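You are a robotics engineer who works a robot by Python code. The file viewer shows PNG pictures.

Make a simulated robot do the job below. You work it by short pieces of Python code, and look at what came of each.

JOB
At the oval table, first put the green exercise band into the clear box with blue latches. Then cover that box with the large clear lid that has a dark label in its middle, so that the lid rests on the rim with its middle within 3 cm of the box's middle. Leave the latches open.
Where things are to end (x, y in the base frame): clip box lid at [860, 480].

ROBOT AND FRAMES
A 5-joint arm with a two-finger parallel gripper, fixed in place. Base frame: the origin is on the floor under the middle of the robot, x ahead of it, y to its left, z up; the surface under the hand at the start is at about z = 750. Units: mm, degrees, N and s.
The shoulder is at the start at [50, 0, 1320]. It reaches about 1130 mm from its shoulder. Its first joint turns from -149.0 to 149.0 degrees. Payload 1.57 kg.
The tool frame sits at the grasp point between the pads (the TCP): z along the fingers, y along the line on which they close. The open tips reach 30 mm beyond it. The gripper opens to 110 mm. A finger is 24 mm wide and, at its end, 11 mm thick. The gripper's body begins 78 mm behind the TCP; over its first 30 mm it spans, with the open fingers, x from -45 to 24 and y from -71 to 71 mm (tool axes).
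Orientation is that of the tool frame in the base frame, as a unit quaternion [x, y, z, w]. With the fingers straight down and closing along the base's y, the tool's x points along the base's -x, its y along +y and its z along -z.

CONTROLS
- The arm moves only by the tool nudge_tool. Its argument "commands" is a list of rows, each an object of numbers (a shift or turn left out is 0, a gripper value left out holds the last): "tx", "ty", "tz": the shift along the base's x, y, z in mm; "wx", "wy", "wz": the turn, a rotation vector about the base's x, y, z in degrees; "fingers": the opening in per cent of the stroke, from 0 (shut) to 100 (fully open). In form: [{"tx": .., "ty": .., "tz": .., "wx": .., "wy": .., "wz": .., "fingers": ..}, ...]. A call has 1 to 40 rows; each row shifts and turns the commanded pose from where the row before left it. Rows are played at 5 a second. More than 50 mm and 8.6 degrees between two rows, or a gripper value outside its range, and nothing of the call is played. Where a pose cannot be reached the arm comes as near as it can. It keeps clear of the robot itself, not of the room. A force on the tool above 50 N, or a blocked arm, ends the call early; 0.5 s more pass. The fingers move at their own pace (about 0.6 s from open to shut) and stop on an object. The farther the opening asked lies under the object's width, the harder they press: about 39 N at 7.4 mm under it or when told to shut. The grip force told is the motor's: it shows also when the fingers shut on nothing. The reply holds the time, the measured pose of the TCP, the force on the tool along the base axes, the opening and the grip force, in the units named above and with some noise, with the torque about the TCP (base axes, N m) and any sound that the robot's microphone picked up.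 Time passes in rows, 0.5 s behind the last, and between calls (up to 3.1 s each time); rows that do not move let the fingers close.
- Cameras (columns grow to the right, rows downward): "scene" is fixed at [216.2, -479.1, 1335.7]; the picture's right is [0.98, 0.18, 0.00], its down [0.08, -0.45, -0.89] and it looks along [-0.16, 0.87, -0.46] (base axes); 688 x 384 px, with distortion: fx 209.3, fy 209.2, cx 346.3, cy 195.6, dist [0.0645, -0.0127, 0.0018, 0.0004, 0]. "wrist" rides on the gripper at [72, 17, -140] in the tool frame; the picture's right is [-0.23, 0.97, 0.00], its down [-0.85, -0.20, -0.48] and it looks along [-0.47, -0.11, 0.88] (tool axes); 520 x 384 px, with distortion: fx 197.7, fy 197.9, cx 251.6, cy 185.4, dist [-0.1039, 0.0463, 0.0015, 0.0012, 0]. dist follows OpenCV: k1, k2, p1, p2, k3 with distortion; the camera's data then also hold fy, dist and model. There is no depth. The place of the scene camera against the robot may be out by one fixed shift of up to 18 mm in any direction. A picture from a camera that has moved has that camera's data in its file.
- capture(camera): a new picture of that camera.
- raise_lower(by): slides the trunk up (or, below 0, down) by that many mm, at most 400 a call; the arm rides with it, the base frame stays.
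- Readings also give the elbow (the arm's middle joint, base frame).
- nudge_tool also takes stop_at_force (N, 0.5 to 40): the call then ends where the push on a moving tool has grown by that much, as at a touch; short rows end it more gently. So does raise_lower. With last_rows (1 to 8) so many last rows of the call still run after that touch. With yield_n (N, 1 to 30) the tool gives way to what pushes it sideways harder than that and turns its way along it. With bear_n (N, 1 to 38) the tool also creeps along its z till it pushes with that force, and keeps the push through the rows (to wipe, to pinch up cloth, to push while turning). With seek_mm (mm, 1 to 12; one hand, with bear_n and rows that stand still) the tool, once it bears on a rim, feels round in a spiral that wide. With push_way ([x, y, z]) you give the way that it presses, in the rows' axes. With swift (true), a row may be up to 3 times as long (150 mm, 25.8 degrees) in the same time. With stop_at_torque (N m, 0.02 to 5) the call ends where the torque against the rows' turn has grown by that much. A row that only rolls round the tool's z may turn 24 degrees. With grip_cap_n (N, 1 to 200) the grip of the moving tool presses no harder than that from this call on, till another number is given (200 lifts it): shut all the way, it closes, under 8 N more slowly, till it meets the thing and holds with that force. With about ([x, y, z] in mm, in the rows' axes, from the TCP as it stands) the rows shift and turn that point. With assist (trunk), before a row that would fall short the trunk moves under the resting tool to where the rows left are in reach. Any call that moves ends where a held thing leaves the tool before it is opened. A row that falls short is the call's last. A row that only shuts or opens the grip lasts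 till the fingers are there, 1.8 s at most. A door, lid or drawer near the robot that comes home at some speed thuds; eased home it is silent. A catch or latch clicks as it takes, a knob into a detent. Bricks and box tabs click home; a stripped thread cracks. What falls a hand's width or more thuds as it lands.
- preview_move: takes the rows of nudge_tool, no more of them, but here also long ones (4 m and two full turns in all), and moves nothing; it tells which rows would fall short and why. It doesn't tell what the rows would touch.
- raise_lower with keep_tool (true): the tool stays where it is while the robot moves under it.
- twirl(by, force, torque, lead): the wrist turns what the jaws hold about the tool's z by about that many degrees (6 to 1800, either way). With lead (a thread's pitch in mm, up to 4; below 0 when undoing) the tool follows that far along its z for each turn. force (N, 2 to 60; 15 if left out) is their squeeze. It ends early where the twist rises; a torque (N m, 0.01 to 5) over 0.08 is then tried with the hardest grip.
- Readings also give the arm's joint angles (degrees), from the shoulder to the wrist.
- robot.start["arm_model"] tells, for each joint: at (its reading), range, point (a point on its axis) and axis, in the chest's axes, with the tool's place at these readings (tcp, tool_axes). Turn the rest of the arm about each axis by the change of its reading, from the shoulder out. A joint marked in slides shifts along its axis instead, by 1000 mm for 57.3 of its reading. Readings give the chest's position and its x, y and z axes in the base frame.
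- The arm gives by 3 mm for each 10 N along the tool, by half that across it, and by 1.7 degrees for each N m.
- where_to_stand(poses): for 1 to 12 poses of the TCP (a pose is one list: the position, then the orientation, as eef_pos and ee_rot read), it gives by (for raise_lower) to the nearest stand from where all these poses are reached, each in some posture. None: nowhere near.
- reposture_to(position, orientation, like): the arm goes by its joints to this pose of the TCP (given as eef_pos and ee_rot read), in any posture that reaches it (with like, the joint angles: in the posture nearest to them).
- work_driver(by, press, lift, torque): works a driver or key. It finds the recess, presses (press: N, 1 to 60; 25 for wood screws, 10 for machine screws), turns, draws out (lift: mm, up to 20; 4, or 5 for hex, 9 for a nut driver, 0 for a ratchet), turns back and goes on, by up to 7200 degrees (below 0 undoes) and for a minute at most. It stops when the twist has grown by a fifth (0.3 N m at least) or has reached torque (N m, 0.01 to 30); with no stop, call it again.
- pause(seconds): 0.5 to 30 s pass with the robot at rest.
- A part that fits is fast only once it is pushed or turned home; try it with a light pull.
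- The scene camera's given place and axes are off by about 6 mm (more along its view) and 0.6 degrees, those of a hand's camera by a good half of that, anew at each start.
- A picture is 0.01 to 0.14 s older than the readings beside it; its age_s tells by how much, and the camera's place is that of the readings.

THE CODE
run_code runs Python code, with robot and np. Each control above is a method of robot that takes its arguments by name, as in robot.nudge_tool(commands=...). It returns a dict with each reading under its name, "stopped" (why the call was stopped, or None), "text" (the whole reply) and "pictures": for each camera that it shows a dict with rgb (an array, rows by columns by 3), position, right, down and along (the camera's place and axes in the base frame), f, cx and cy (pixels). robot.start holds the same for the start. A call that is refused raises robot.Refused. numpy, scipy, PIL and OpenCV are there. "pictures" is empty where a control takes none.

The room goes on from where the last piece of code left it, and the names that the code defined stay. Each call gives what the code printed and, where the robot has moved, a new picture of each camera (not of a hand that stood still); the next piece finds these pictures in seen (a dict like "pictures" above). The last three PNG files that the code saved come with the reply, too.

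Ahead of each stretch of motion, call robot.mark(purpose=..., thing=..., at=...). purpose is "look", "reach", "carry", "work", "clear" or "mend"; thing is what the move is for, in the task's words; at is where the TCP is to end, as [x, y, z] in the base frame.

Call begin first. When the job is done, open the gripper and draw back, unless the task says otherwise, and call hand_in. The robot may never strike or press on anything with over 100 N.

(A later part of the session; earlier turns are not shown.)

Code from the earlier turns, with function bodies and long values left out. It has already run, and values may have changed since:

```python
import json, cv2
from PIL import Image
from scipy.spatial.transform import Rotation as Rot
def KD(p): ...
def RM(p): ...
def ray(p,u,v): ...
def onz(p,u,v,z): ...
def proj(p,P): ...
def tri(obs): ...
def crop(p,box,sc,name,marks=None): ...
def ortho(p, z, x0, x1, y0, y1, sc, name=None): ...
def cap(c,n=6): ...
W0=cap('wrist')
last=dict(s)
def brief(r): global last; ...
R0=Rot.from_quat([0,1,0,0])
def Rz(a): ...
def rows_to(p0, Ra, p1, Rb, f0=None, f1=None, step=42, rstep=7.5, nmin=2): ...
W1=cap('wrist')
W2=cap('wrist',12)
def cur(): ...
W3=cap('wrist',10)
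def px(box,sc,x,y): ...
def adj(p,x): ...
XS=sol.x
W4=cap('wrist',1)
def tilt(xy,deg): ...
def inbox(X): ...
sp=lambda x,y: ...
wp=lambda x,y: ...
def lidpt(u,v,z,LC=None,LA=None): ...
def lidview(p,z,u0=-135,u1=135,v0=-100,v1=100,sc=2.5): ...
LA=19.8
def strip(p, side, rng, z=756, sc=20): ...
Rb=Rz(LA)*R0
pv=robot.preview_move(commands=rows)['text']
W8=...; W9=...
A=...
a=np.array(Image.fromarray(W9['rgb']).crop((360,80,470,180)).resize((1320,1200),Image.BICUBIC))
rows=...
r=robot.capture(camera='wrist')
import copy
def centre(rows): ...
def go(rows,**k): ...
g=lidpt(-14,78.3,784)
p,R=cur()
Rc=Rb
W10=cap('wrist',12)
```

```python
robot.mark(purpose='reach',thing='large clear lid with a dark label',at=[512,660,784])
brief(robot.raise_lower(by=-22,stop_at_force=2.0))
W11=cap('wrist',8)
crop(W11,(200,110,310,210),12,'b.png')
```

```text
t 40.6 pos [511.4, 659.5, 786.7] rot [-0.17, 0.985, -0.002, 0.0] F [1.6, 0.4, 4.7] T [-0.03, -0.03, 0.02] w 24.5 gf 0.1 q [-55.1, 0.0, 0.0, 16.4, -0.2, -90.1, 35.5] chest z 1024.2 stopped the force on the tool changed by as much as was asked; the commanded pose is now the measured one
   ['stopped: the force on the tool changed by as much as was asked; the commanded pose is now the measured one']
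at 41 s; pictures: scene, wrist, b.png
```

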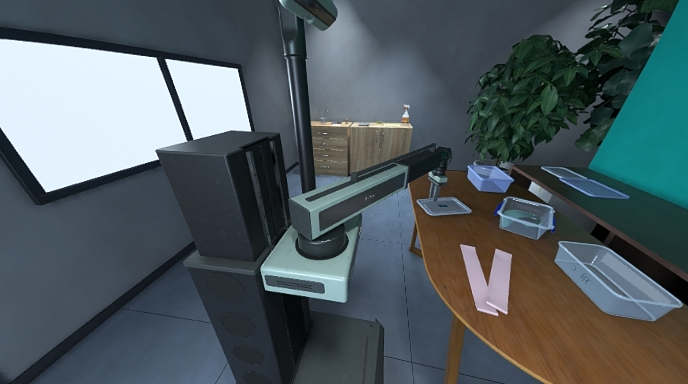

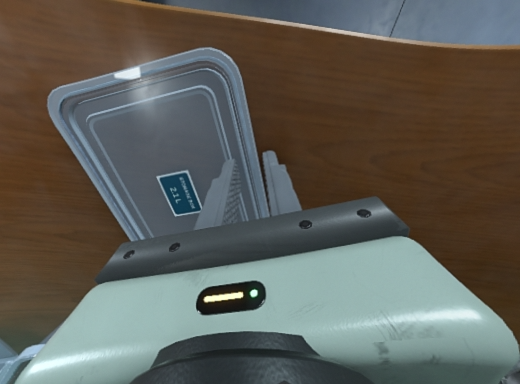

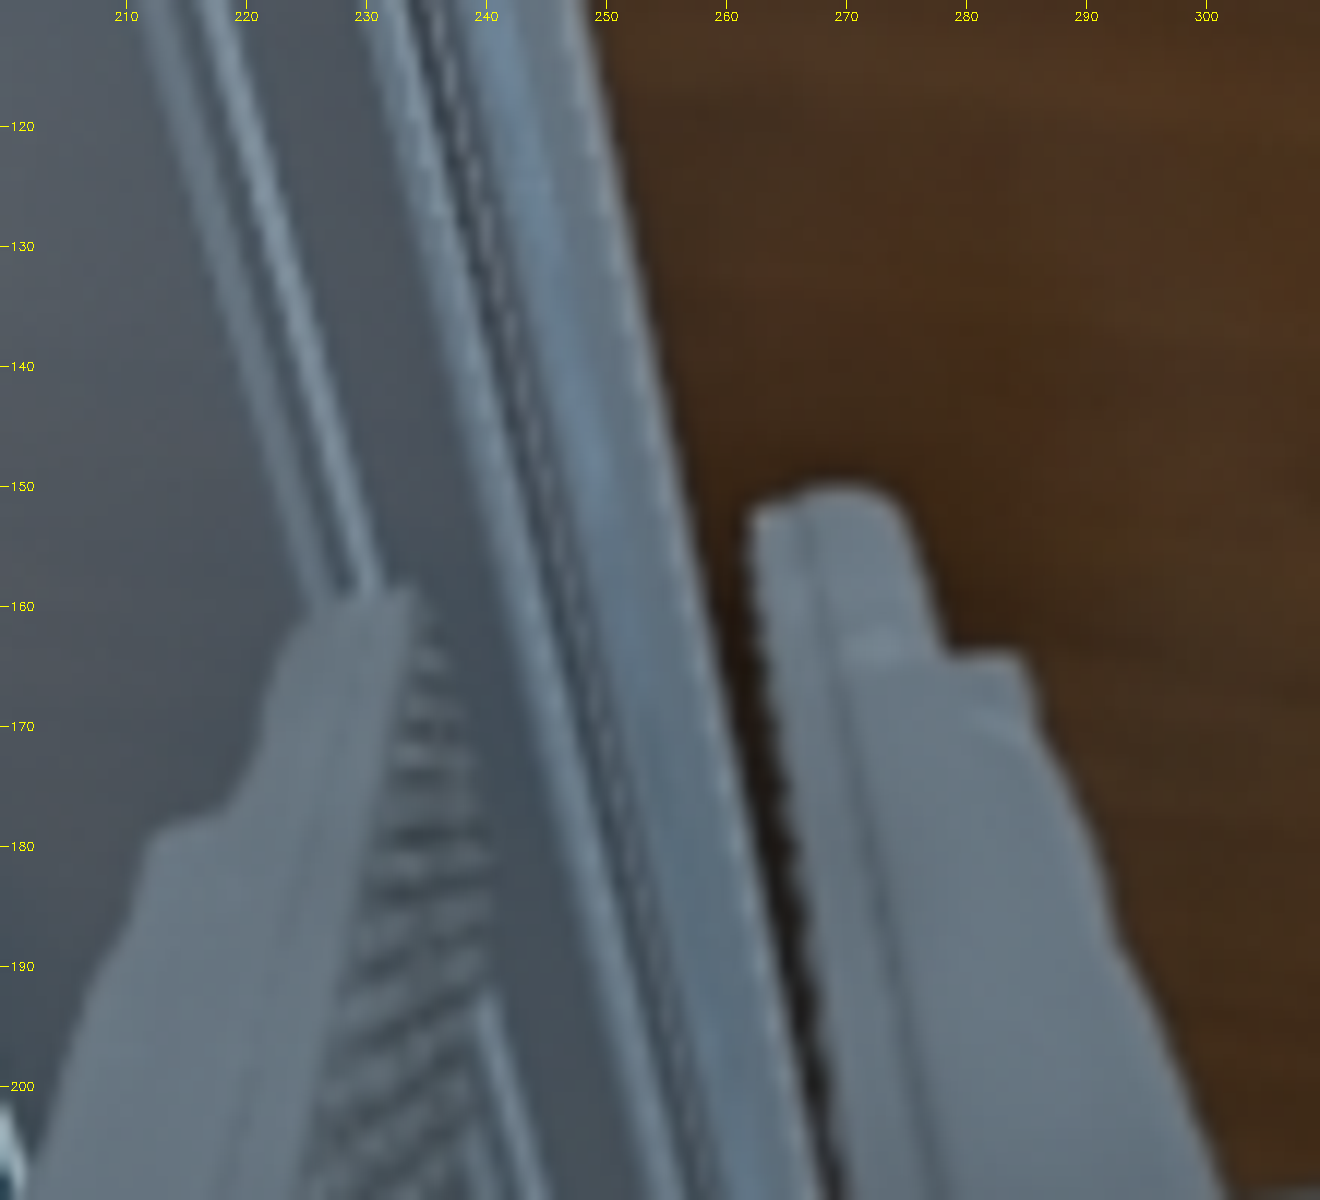

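```python
brief(robot.nudge_tool(commands=[dict(fingers=0)],grip_cap_n=22))
W12=cap('wrist',6)
crop(W12,(0,0,520,384),3,'a.png');crop(W12,(200,110,310,210),12,'b.png')
```

```text
t 41.9 pos [511.2, 659.1, 786.5] rot [-0.169, 0.986, 0.0, 0.001] F [0.7, 0.3, 1.4] T [-0.02, 0.0, -0.01] w 12.8 gf 18.5 q [-55.0, 0.0, 0.0, 16.3, 0.0, -90.0, 35.5] chest z 1024.2 stopped None
   ['mean force: [0.16, 0.13, 2.49]', "joints allow a turn about the tool's z of: [130.0, -200.0]"]
at 42 s; pictures: scene, wrist, a.png, b.png
```

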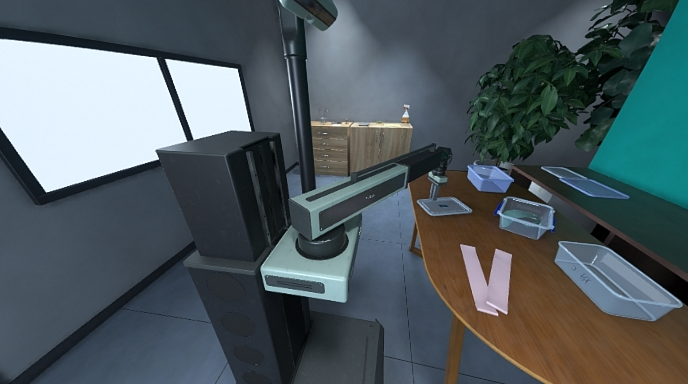

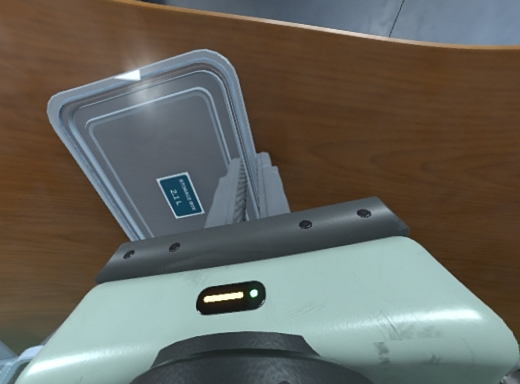

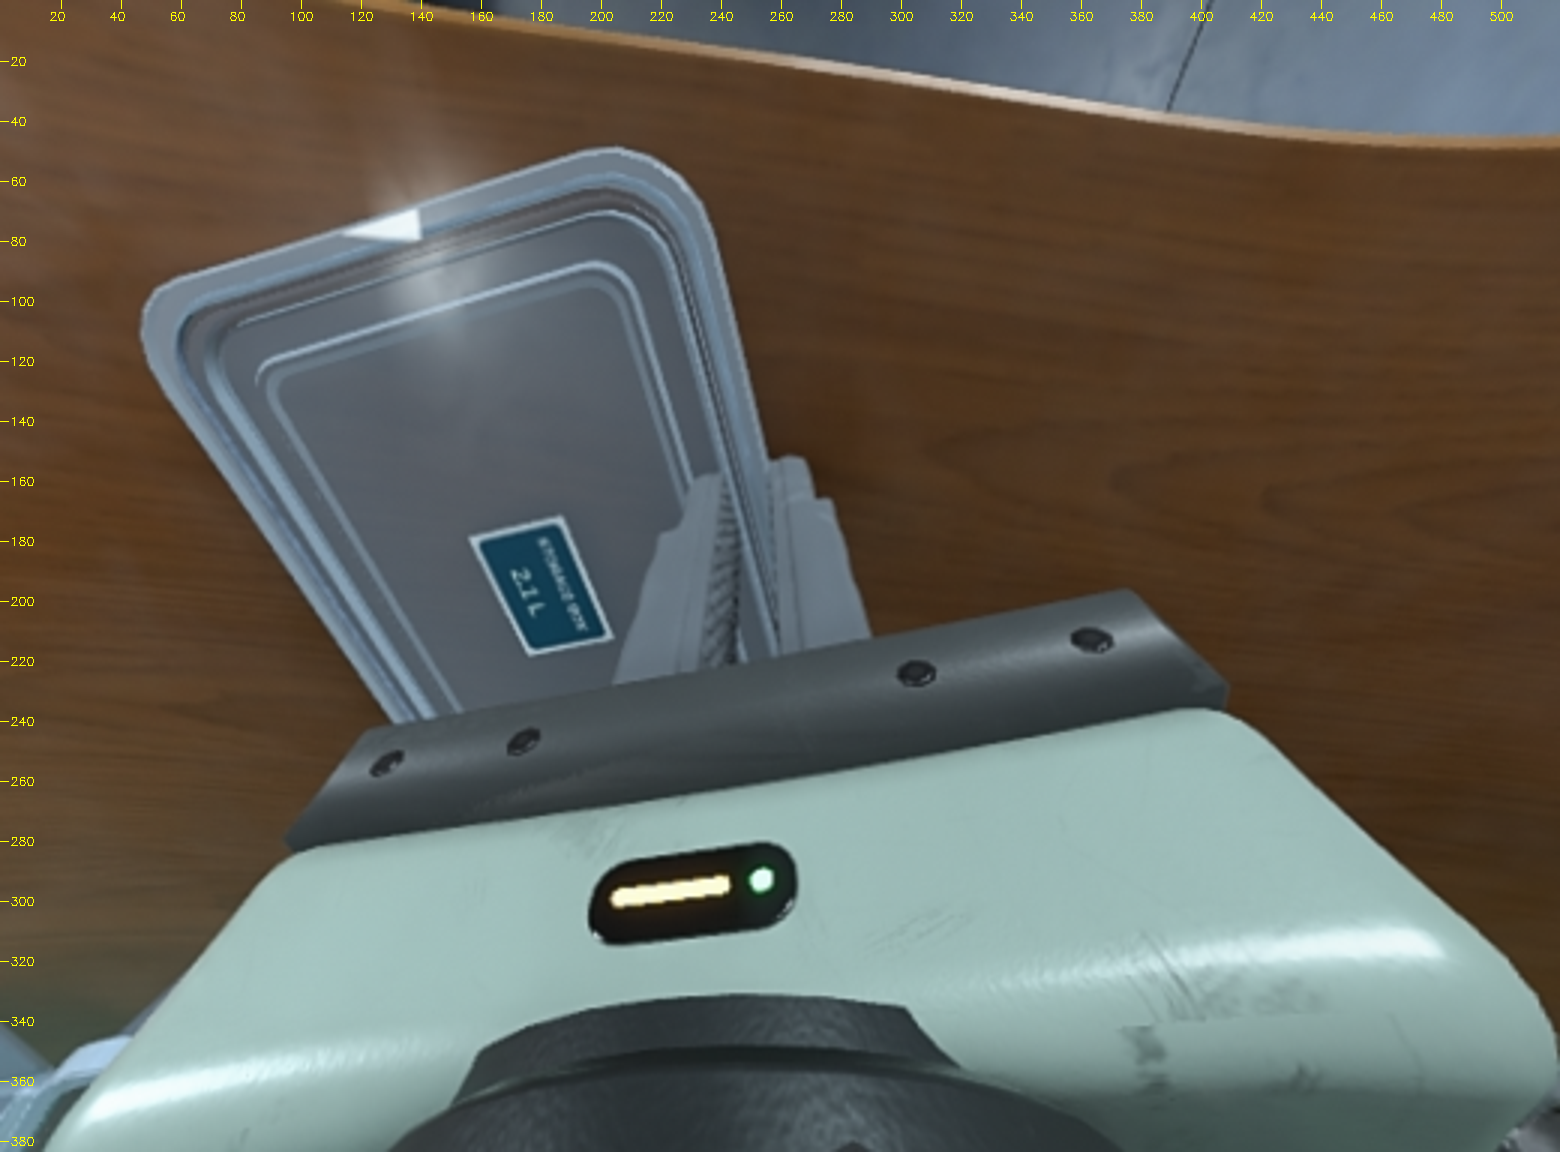

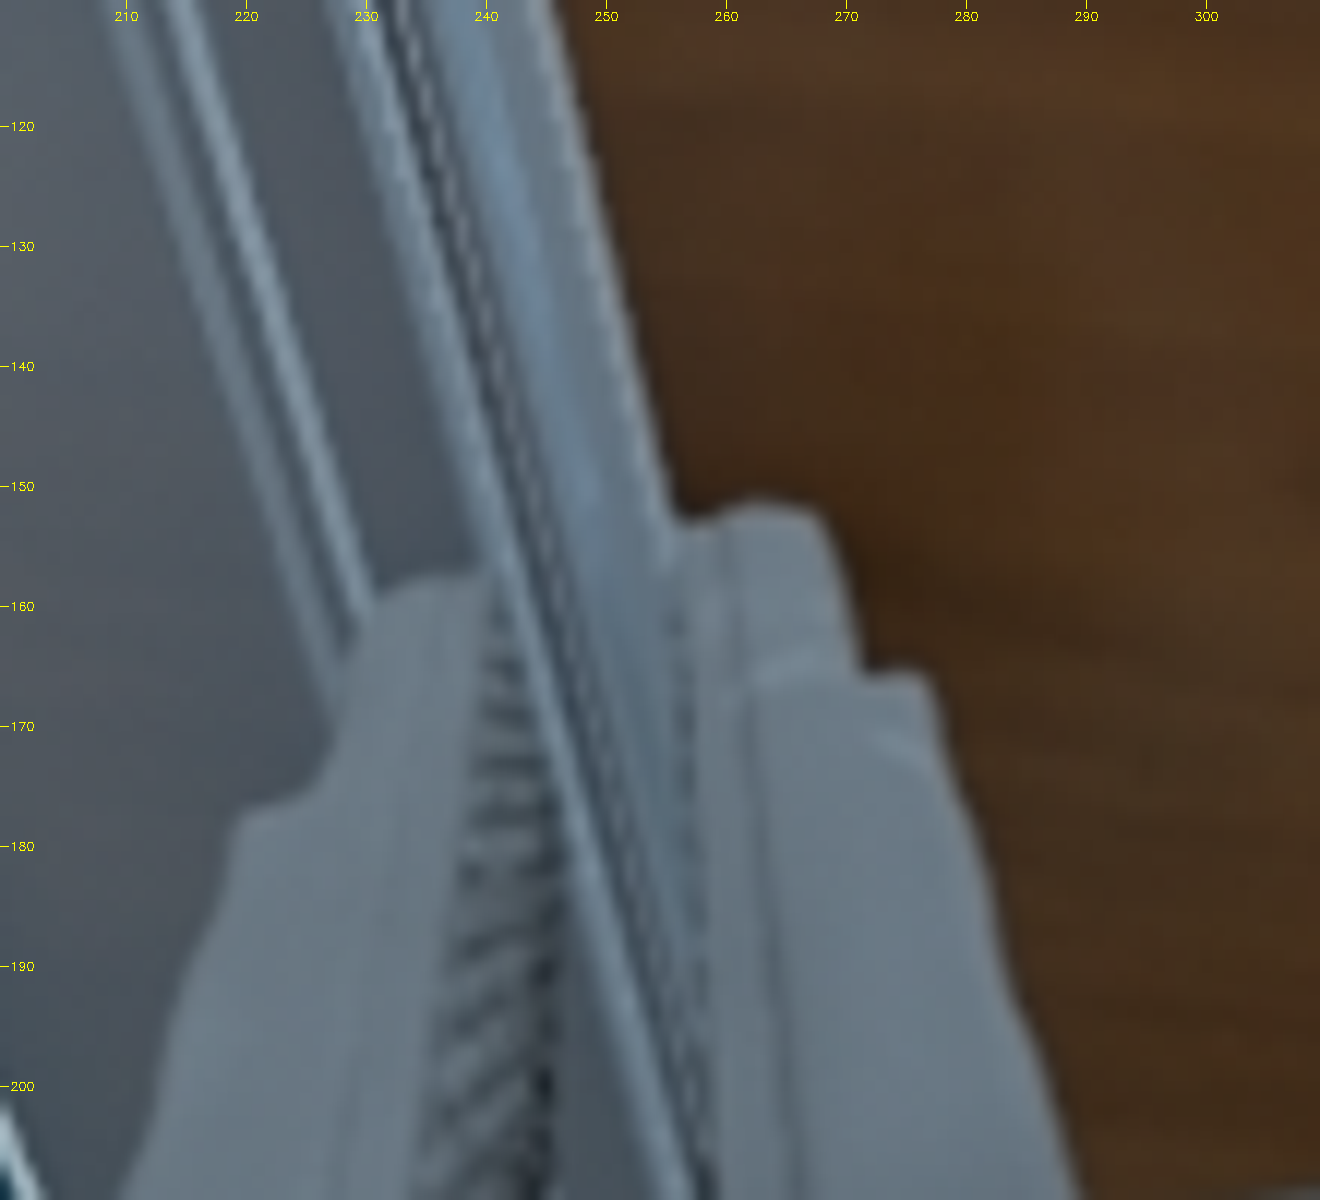

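```python
robot.mark(purpose='carry',thing='large clear lid with a dark label',at=[511,659,885])
brief(robot.raise_lower(by=20,stop_at_force=15))
W13=cap('wrist',4);S13=adj(cap('scene',3),XS)
a=(0.5*W12['rgb']+0.5*W13['rgb']).astype('uint8');q=dict(W13);q['rgb']=a
crop(q,(30,30,300,250),5,'a.png');crop(S13,(405,165,485,225),14,'b.png')
```

```text
t 44.0 pos [511.9, 660.8, 806.6] rot [-0.169, 0.986, 0.0, 0.001] F [-0.8, 0.8, -0.3] T [0.03, 0.0, 0.04] w 0.0 gf 30.5 q [-55.0, 0.0, 0.0, 16.3, 0.0, -90.0, 35.5] chest z 1044.3 stopped the held thing left the tool; the commanded pose is now the measured one
   ['stopped: the held thing left the tool; the commanded pose is now the measured one']
at 44 s; pictures: scene, wrist, a.png, b.png
```

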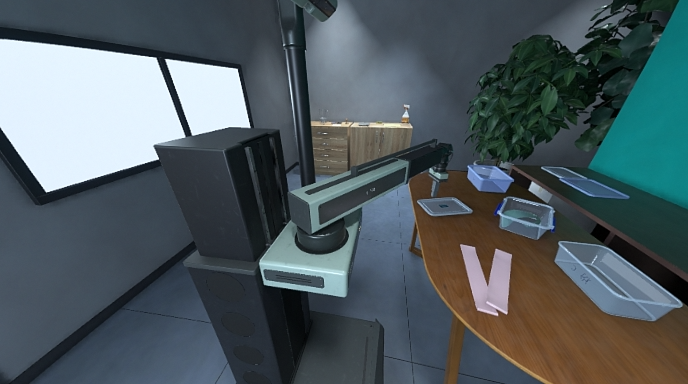

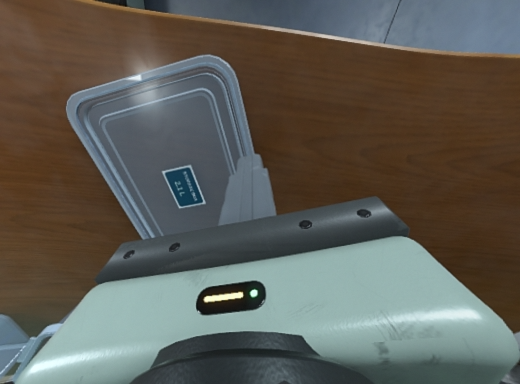

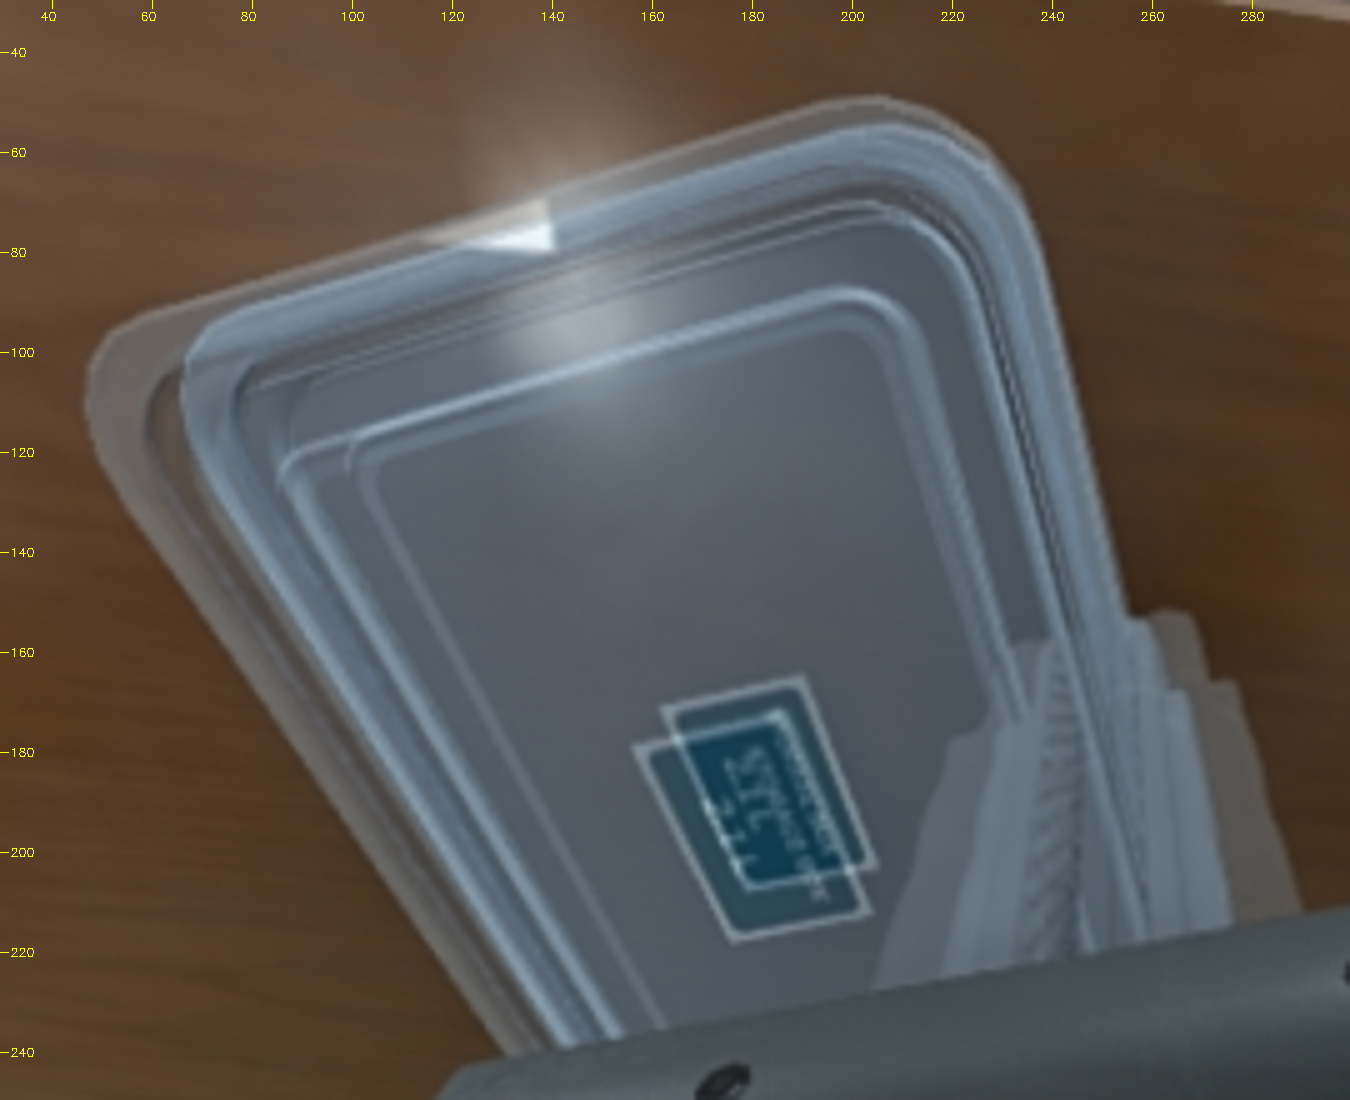

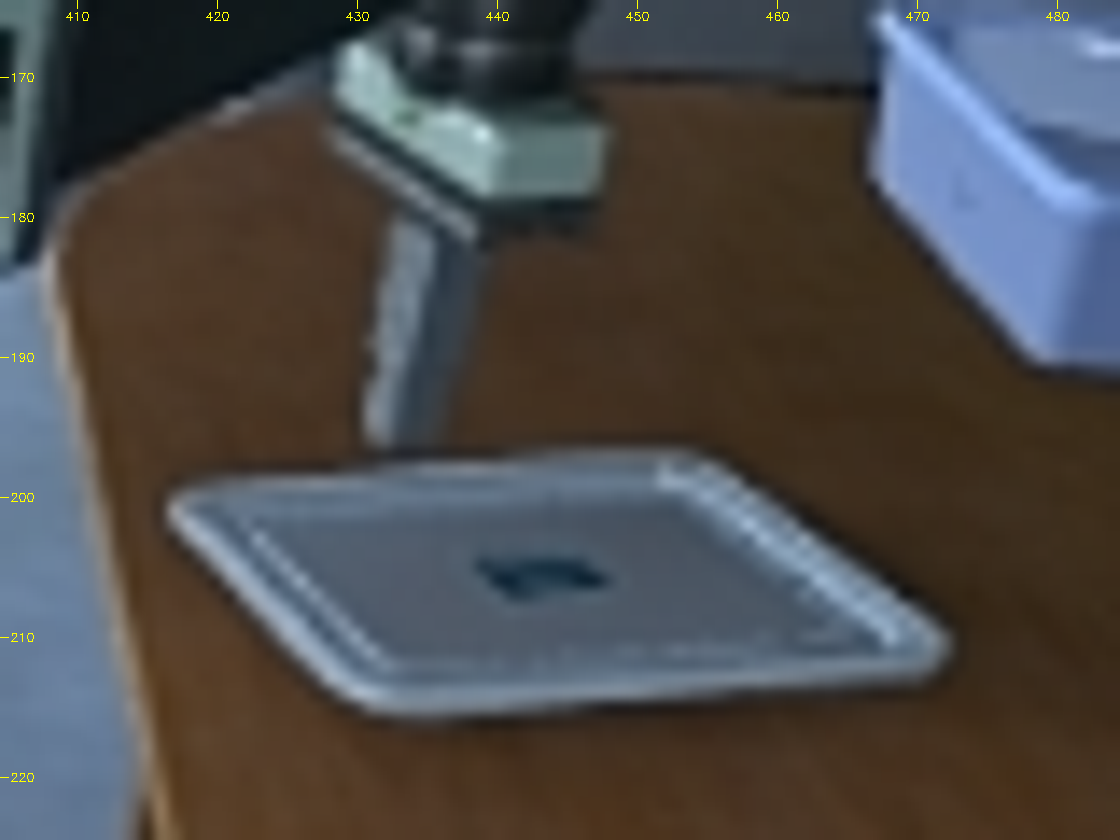

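```python
from scipy.ndimage import gaussian_filter
def patch(p,z,x0,x1,y0,y1,sc=1.5):
    X,Y=np.meshgrid(np.arange(x0,x1,1/sc),np.arange(y0,y1,1/sc),indexing='ij')
    uv=proj(p,np.stack([X.ravel(),Y.ravel(),np.full(X.size,z)],1)).astype('f')
    a=cv2.remap(p['rgb'].astype('f').mean(2),uv[:,0].reshape(X.shape),uv[:,1].reshape(X.shape),cv2.INTER_CUBIC)
    return gaussian_filter(a,1.2)-gaussian_filter(a,9)
def shift(p,q,z,x0,x1,y0,y1,m=14):
    a=patch(p,z,x0,x1,y0,y1,3);b=patch(q,z,x0-m,x1+m,y0-m,y1+m,3)
    r=cv2.matchTemplate(b,a,cv2.TM_CCOEFF_NORMED);i,j=np.unravel_index(r.argmax(),r.shape);return round(i/3-m,1),round(j/3-m,1),round(float(r.max()),2)
for nm,p,q in [('3-10',W3,W10),('4-10',W4,W10),('4-9',W4,W9),('4-8',W4,W8),('2-8',W2,W8)]:
    print(nm,p['position'],q['position'],'label',shift(p,q,754,552,575,570,605),'table',shift(p,q,750,570,630,455,500),shift(p,q,750,410,450,470,520))
print([round(onz(p,*min([(abs(0),u,v) for u,v in [proj(p,[398,500,750])[0]]])[1:],750)[0],1) for p in [W1]])
W13=cap('wrist',8)
wp=lambda x,y:px((30,30),5,x,y)
c4=np.array([onz(W13,*wp(*a),754.5) for a in [(659,707),(803,675),(880,868),(747,893)]]);print(c4,c4.mean(0))
LC=c4.mean(0)[:2];LA=19.5
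Image.fromarray(np.vstack([strip(W13,'+v',(-85,-75),758),strip(W13,'+v',(-35,-25),758),strip(W13,'-v',(-85,-75),758),strip(W13,'-v',(-35,-25),758),strip(W13,'-v',(20,30),758),strip(W13,'-u',(35,45),758),strip(W13,'-u',(-45,-35),758)])).save('c.png')
a=np.array(Image.fromarray(W12['rgb']).crop((40,70,170,200)).resize((1300,1300),Image.BICUBIC));Image.fromarray(np.clip(a*1.4,0,255).astype('uint8')).save('b.png')
```

```text
3-10 [485.9 422.4 925.2] [439.9 653.1 944.1] label (np.float64(0.7), np.float64(3.3), 0.94) table (np.float64(10.7), np.float64(9.7), 0.21) (np.float64(0.0), np.float64(2.3), 0.09)
4-10 [ 485.7  422.7 1039. ] [439.9 653.1 944.1] label (np.float64(1.0), np.float64(2.0), 0.95) table (np.float64(-0.3), np.float64(-7.3), 0.09) (np.float64(0.3), np.float64(3.7), 0.45)
4-9 [ 485.7  422.7 1039. ] [625.  526.2 924.3] label (np.float64(2.7), np.float64(1.3), 0.81) table (np.float64(13.7), np.float64(7.3), 0.12) (np.float64(-14.0), np.float64(-14.0), 0.0)
4-8 [ 485.7  422.7 1039. ] [ 623.7  527.5 1014.3] label (np.float64(1.3), np.float64(1.7), 0.92) table (np.float64(5.0), np.float64(-11.7), 0.12) (np.float64(-14.0), np.float64(-14.0), 0.0)
2-8 [ 460.   400.9 1030.6] [ 623.7  527.5 1014.3] label (np.float64(1.3), np.float64(2.0), 0.89) table (np.float64(-11.0), np.float64(14.0), 0.15) (np.float64(-14.0), np.float64(-14.0), 0.0)
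[np.float64(397.9)]
[[534.5 564.9 754.5]
 [523.9 596.7 754.5]
 [570.7 613.  754.5]
 [581.6 581.  754.5]] [552.7 588.9 754.5]
at 44 s; pictures: c.png, b.png
```

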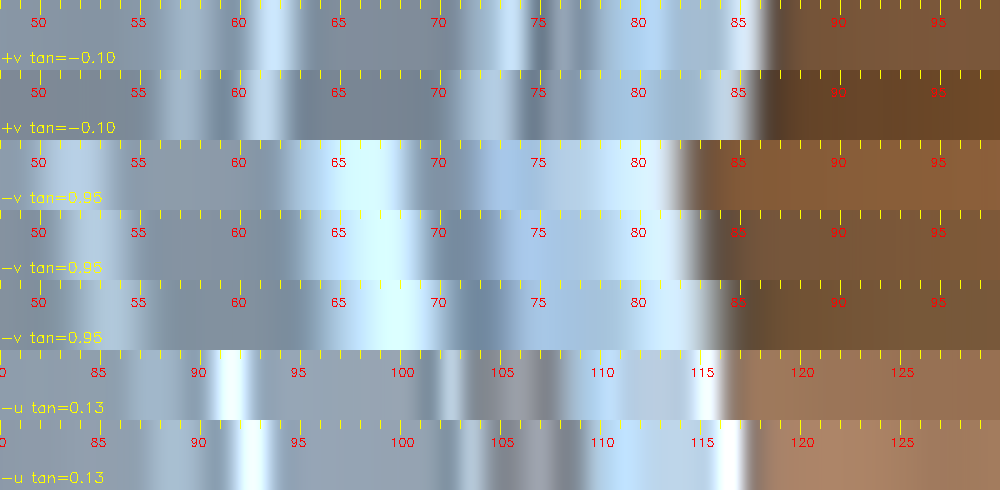

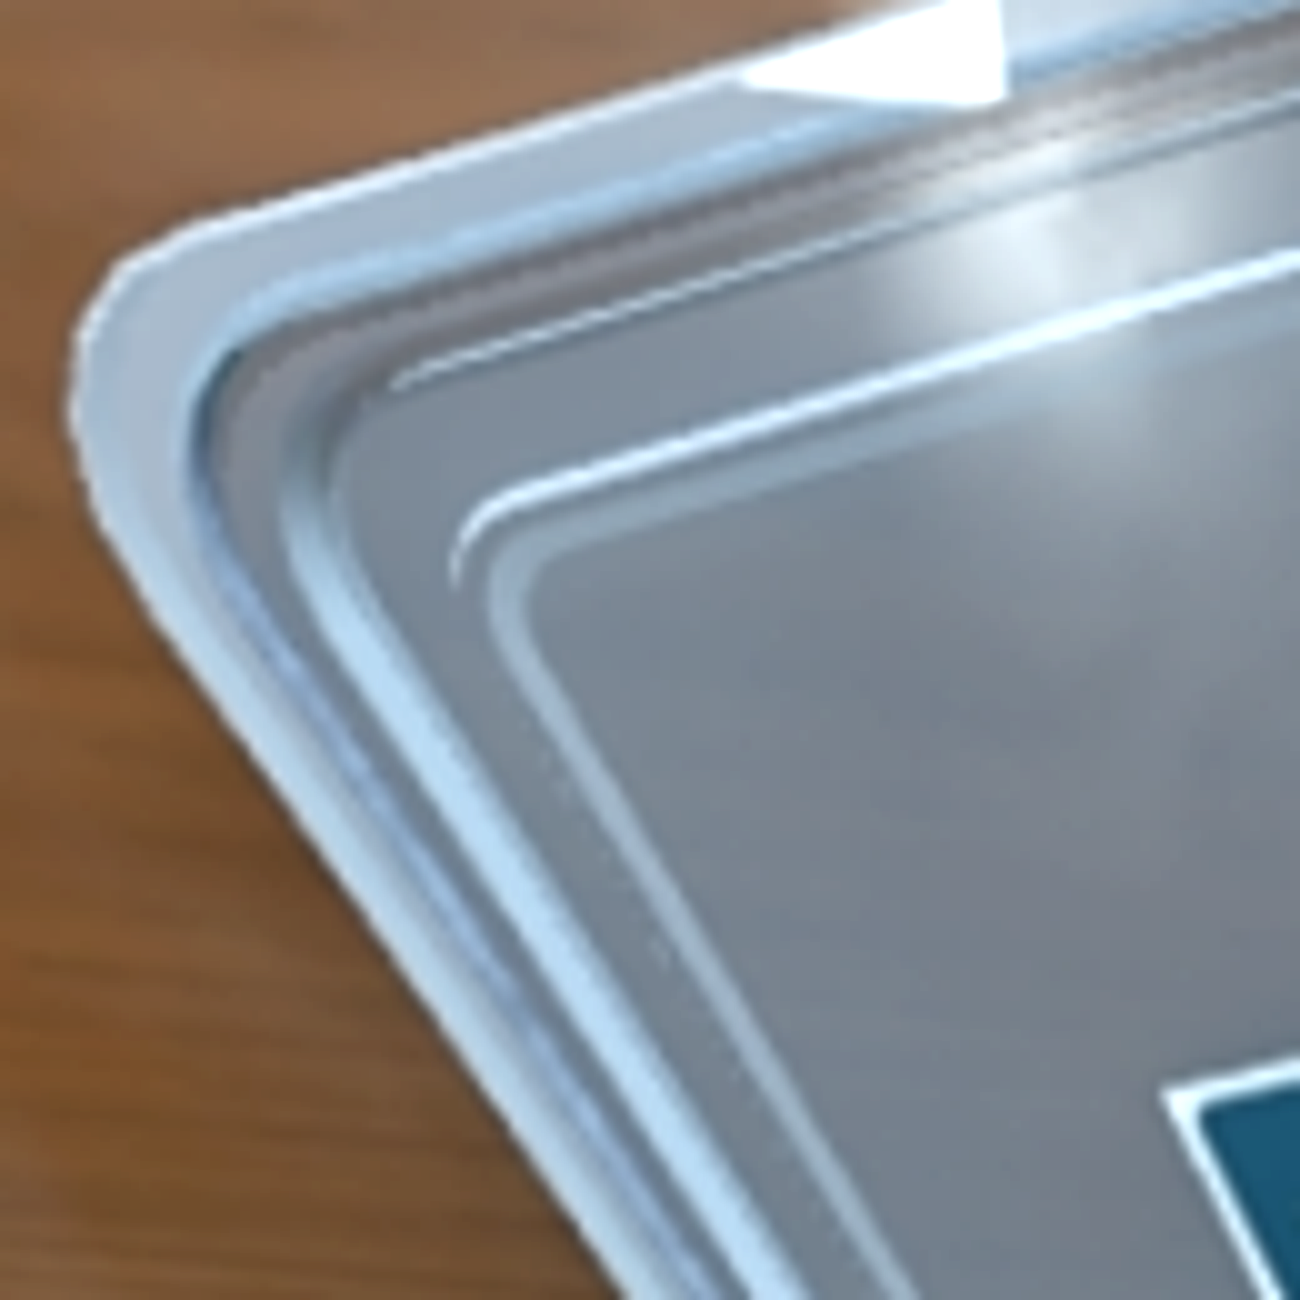

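```python
g0=lidpt(0,78.4,755);LA2=18.9
vh=np.array([-np.sin(np.radians(LA2)),np.cos(np.radians(LA2)),0]);uh=np.array([vh[1],-vh[0],0])
Rg=Rot.from_rotvec(-np.radians(11)*uh)*Rz(LA2)*R0
zt=Rg.apply([0,0,1]);print(zt@vh)
assert zt@vh<0
g=g0-30*zt;print(g)
robot.mark(purpose='mend',thing='large clear lid with a dark label',at=[float(v) for v in g])
def tcp_of(W):
    # TCP pose from averaged camera data (less noise than one reading)
    Rt=Rot.from_matrix(RM(W).T@np.linalg.inv(RM(W0).T))*R0
    return W['position']-Rt.apply(OFF),Rt
OFF=np.array([72,17,-139.5])
p,R=cur();print(p,tcp_of(W13)[0])
p=(p+tcp_of(W13)[0])/2
rows=rows_to(p,R,g,Rg,None,19.5,rstep=4)
go(rows)
W14=cap('wrist',10)
pt,Rt=tcp_of(W14);tip=pt+Rt.apply([0,0,30]);print(pt,tip,(tip-g0)@vh,(tip-g0)@uh)
crop(W14,(0,0,520,384),3,'a.png')
Image.fromarray(np.vstack([strip(W14,'+v',(-85,-75),758),strip(W14,'+v',(-25,-5),758)])).save('c.png')
```

```text
-0.19080899537654475
[524.7 668.2 784.4]
[511.9 660.8 806.6] [511.6 660.2 805.2]
window -2.0 2.0
t 45.2 pos [523.5, 666.9, 809.6] rot [-0.165, 0.982, -0.095, 0.016] F [0.7, 0.6, -0.7] T [-0.01, -0.02, -0.03] w 20.9 gf 0.1 q [-57.1, 0.0, 0.0, 18.6, -8.6, -96.7, 37.5] chest z 1043.8 stopped None
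   ["joints allow a turn about the tool's z of: [130.0, -210.0]"]
[525.  667.5 807.8] [526.8 662.1 778.3] -0.7202910454866998 0.04823959212245636
at 45 s; pictures: scene, wrist, a.png, c.png
```

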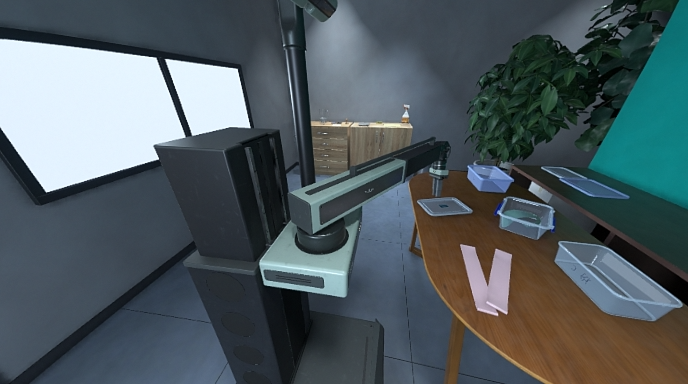

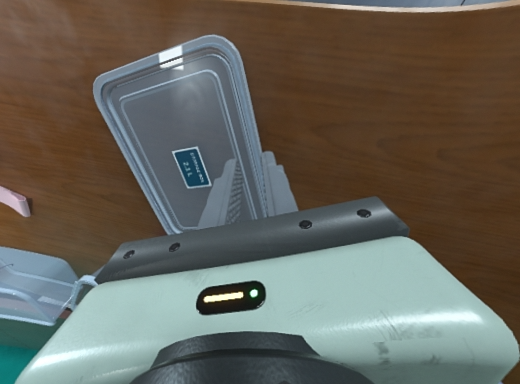

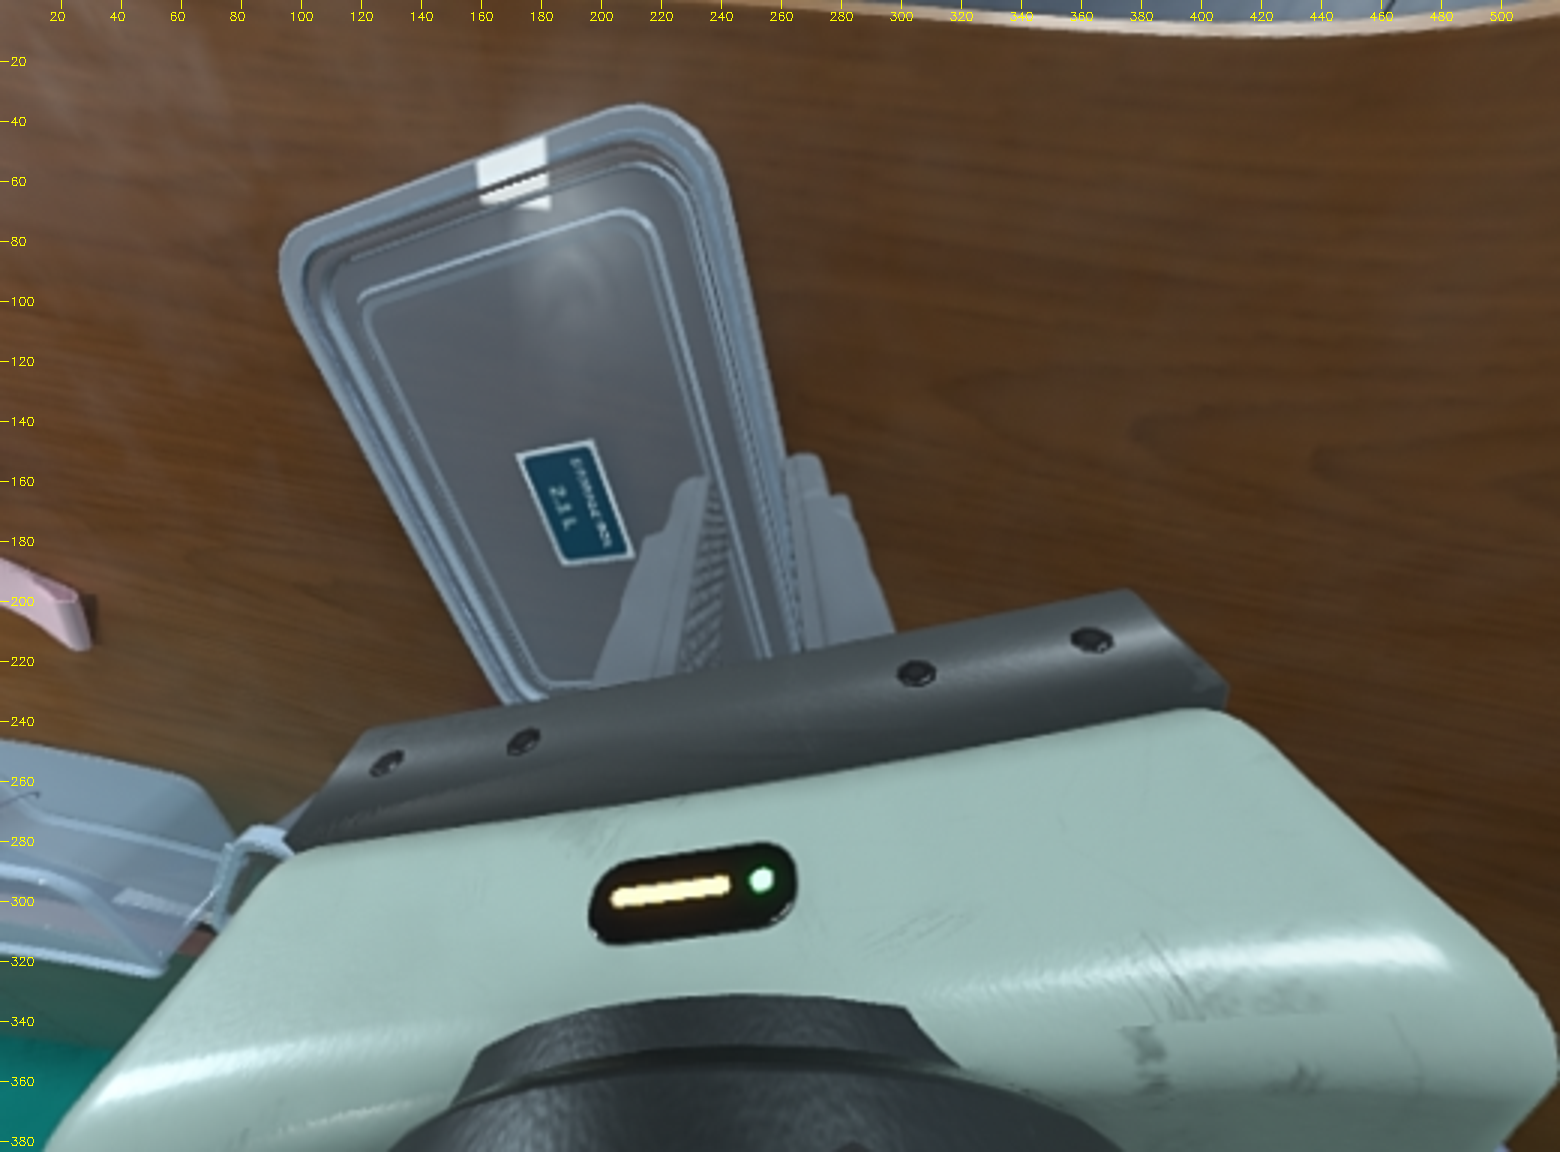

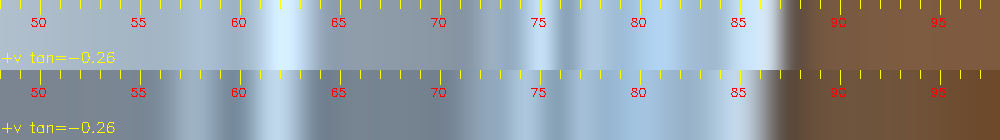

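```python
brief(robot.raise_lower(by=-28,stop_at_force=2.5))
W15=cap('wrist',8)
pt,Rt=tcp_of(W15);tip=pt+Rt.apply([0,0,30]);print(pt,tip,(tip-g0)@vh,(tip-g0)@uh, tcp_of(W11)[0],tcp_of(W12)[0])
crop(W15,(200,110,310,210),12,'b.png')
```

```text
t 47.6 pos [524.2, 667.3, 784.3] rot [-0.166, 0.982, -0.091, 0.015] F [0.3, -0.7, 6.0] T [0.1, -0.01, 0.0] w 20.9 gf 0.0 q [-57.0, 0.0, 0.0, 18.6, -8.5, -96.5, 37.4] chest z 1016.1 stopped the force on the tool changed by as much as was asked; the commanded pose is now the measured one
   ['stopped: the force on the tool changed by as much as was asked; the commanded pose is now the measured one']
[525.  666.4 782.3] [526.8 661.1 752.8] -1.6980365202350949 -0.285378466399265 [512.5 658.8 784.5] [512.7 659.1 785.1]
at 48 s; pictures: scene, wrist, b.png
```

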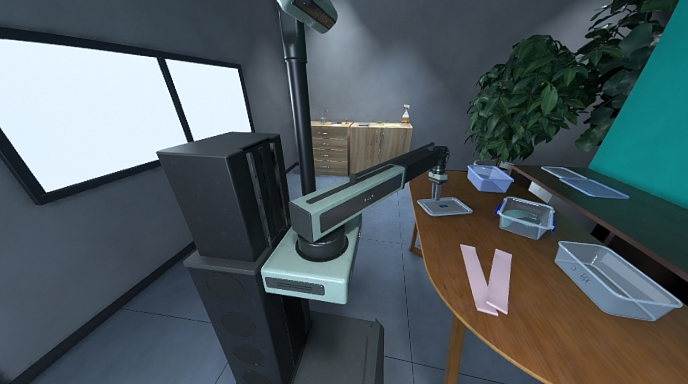

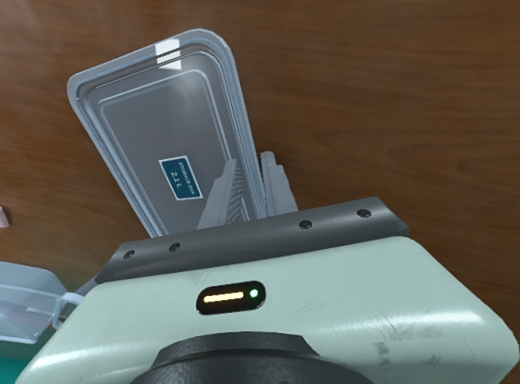

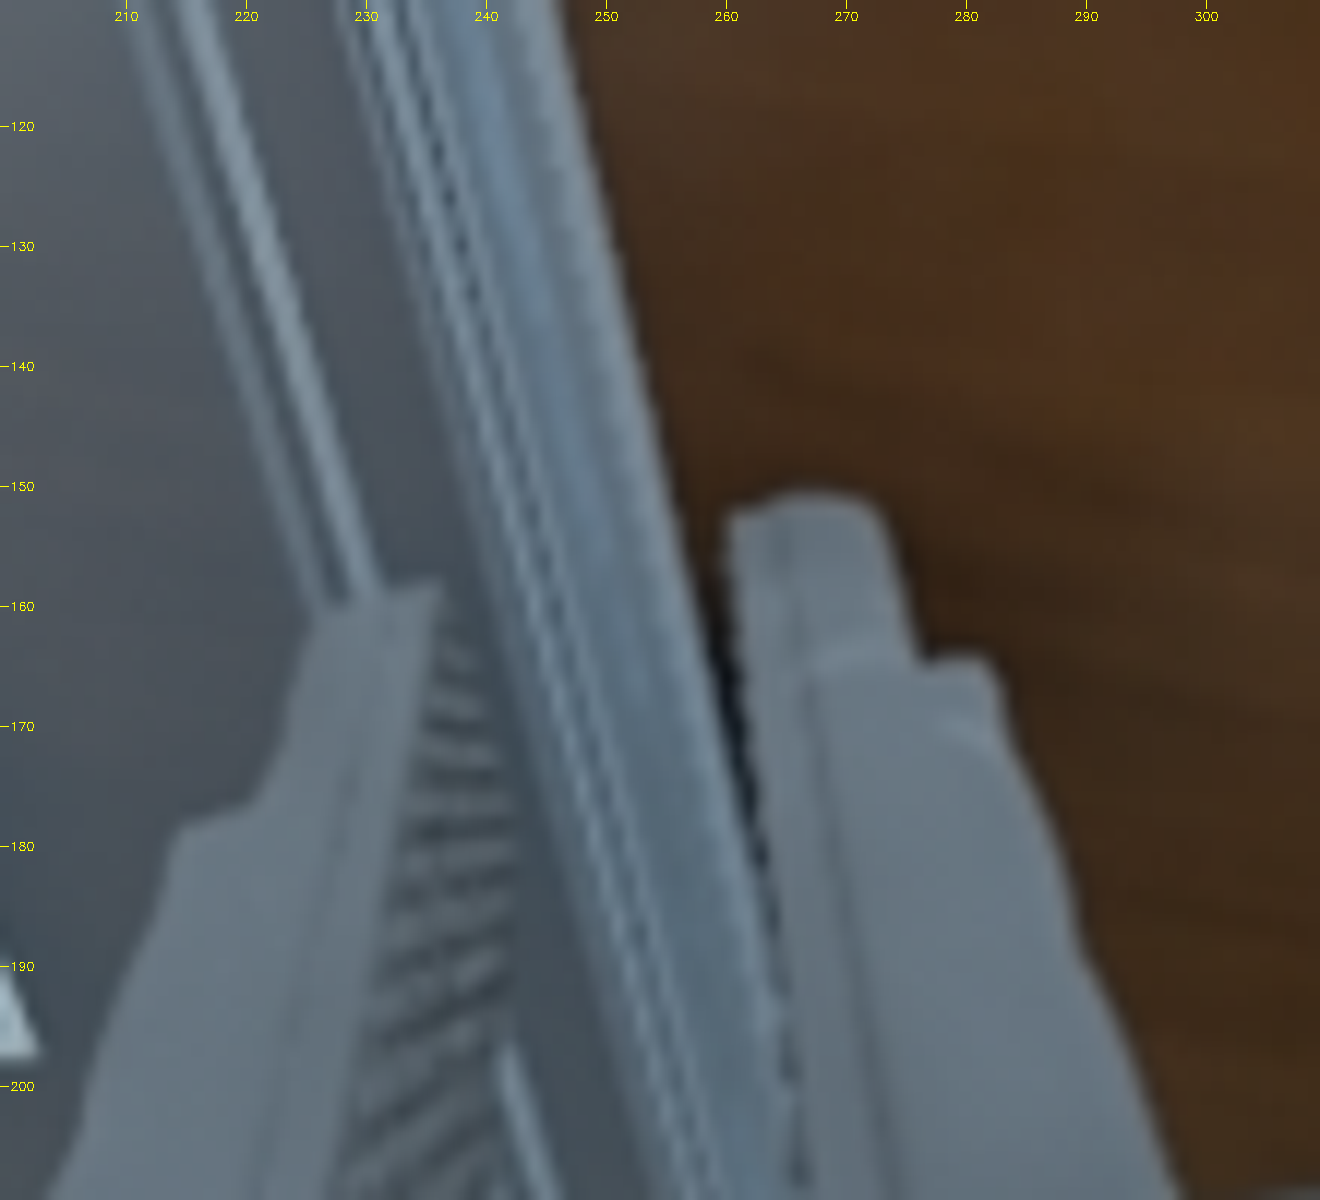

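```python
brief(robot.nudge_tool(commands=[dict(fingers=0)],grip_cap_n=200))
W16=cap('wrist',4)
if last['grip_width']>8:
    robot.mark(purpose='carry',thing='large clear lid with a dark label',at=[524,667,880])
    brief(robot.raise_lower(by=11,stop_at_force=15))
W17=cap('wrist',2);S17=adj(cap('scene',2),XS)
q=dict(W17);q['rgb']=(0.5*W16['rgb']+0.5*W17['rgb']).astype('uint8')
crop(q,(30,10,300,250),5,'a.png');crop(S17,(405,165,485,225),14,'b.png')
```

```text
t 48.2 pos [523.9, 667.4, 784.2] rot [-0.166, 0.982, -0.09, 0.015] F [-0.1, -0.1, 3.6] T [0.01, -0.06, -0.01] w 12.6 gf 38.9 q [-57.0, 0.0, 0.0, 18.6, -8.4, -96.5, 37.5] chest z 1016.0 stopped None
   ['mean force: [0.36, 0.59, 5.13]', "joints allow a turn about the tool's z of: [130.0, -210.0]"]
t 49.4 pos [524.6, 666.2, 793.6] rot [-0.166, 0.982, -0.09, 0.015] F [0.1, 0.0, -0.6] T [0.05, 0.02, 0.03] w 12.6 gf 39.3 q [-57.0, 0.0, 0.0, 18.6, -8.4, -96.5, 37.4] chest z 1028.8 stopped None
at 49 s; pictures: scene, wrist, a.png, b.png
```

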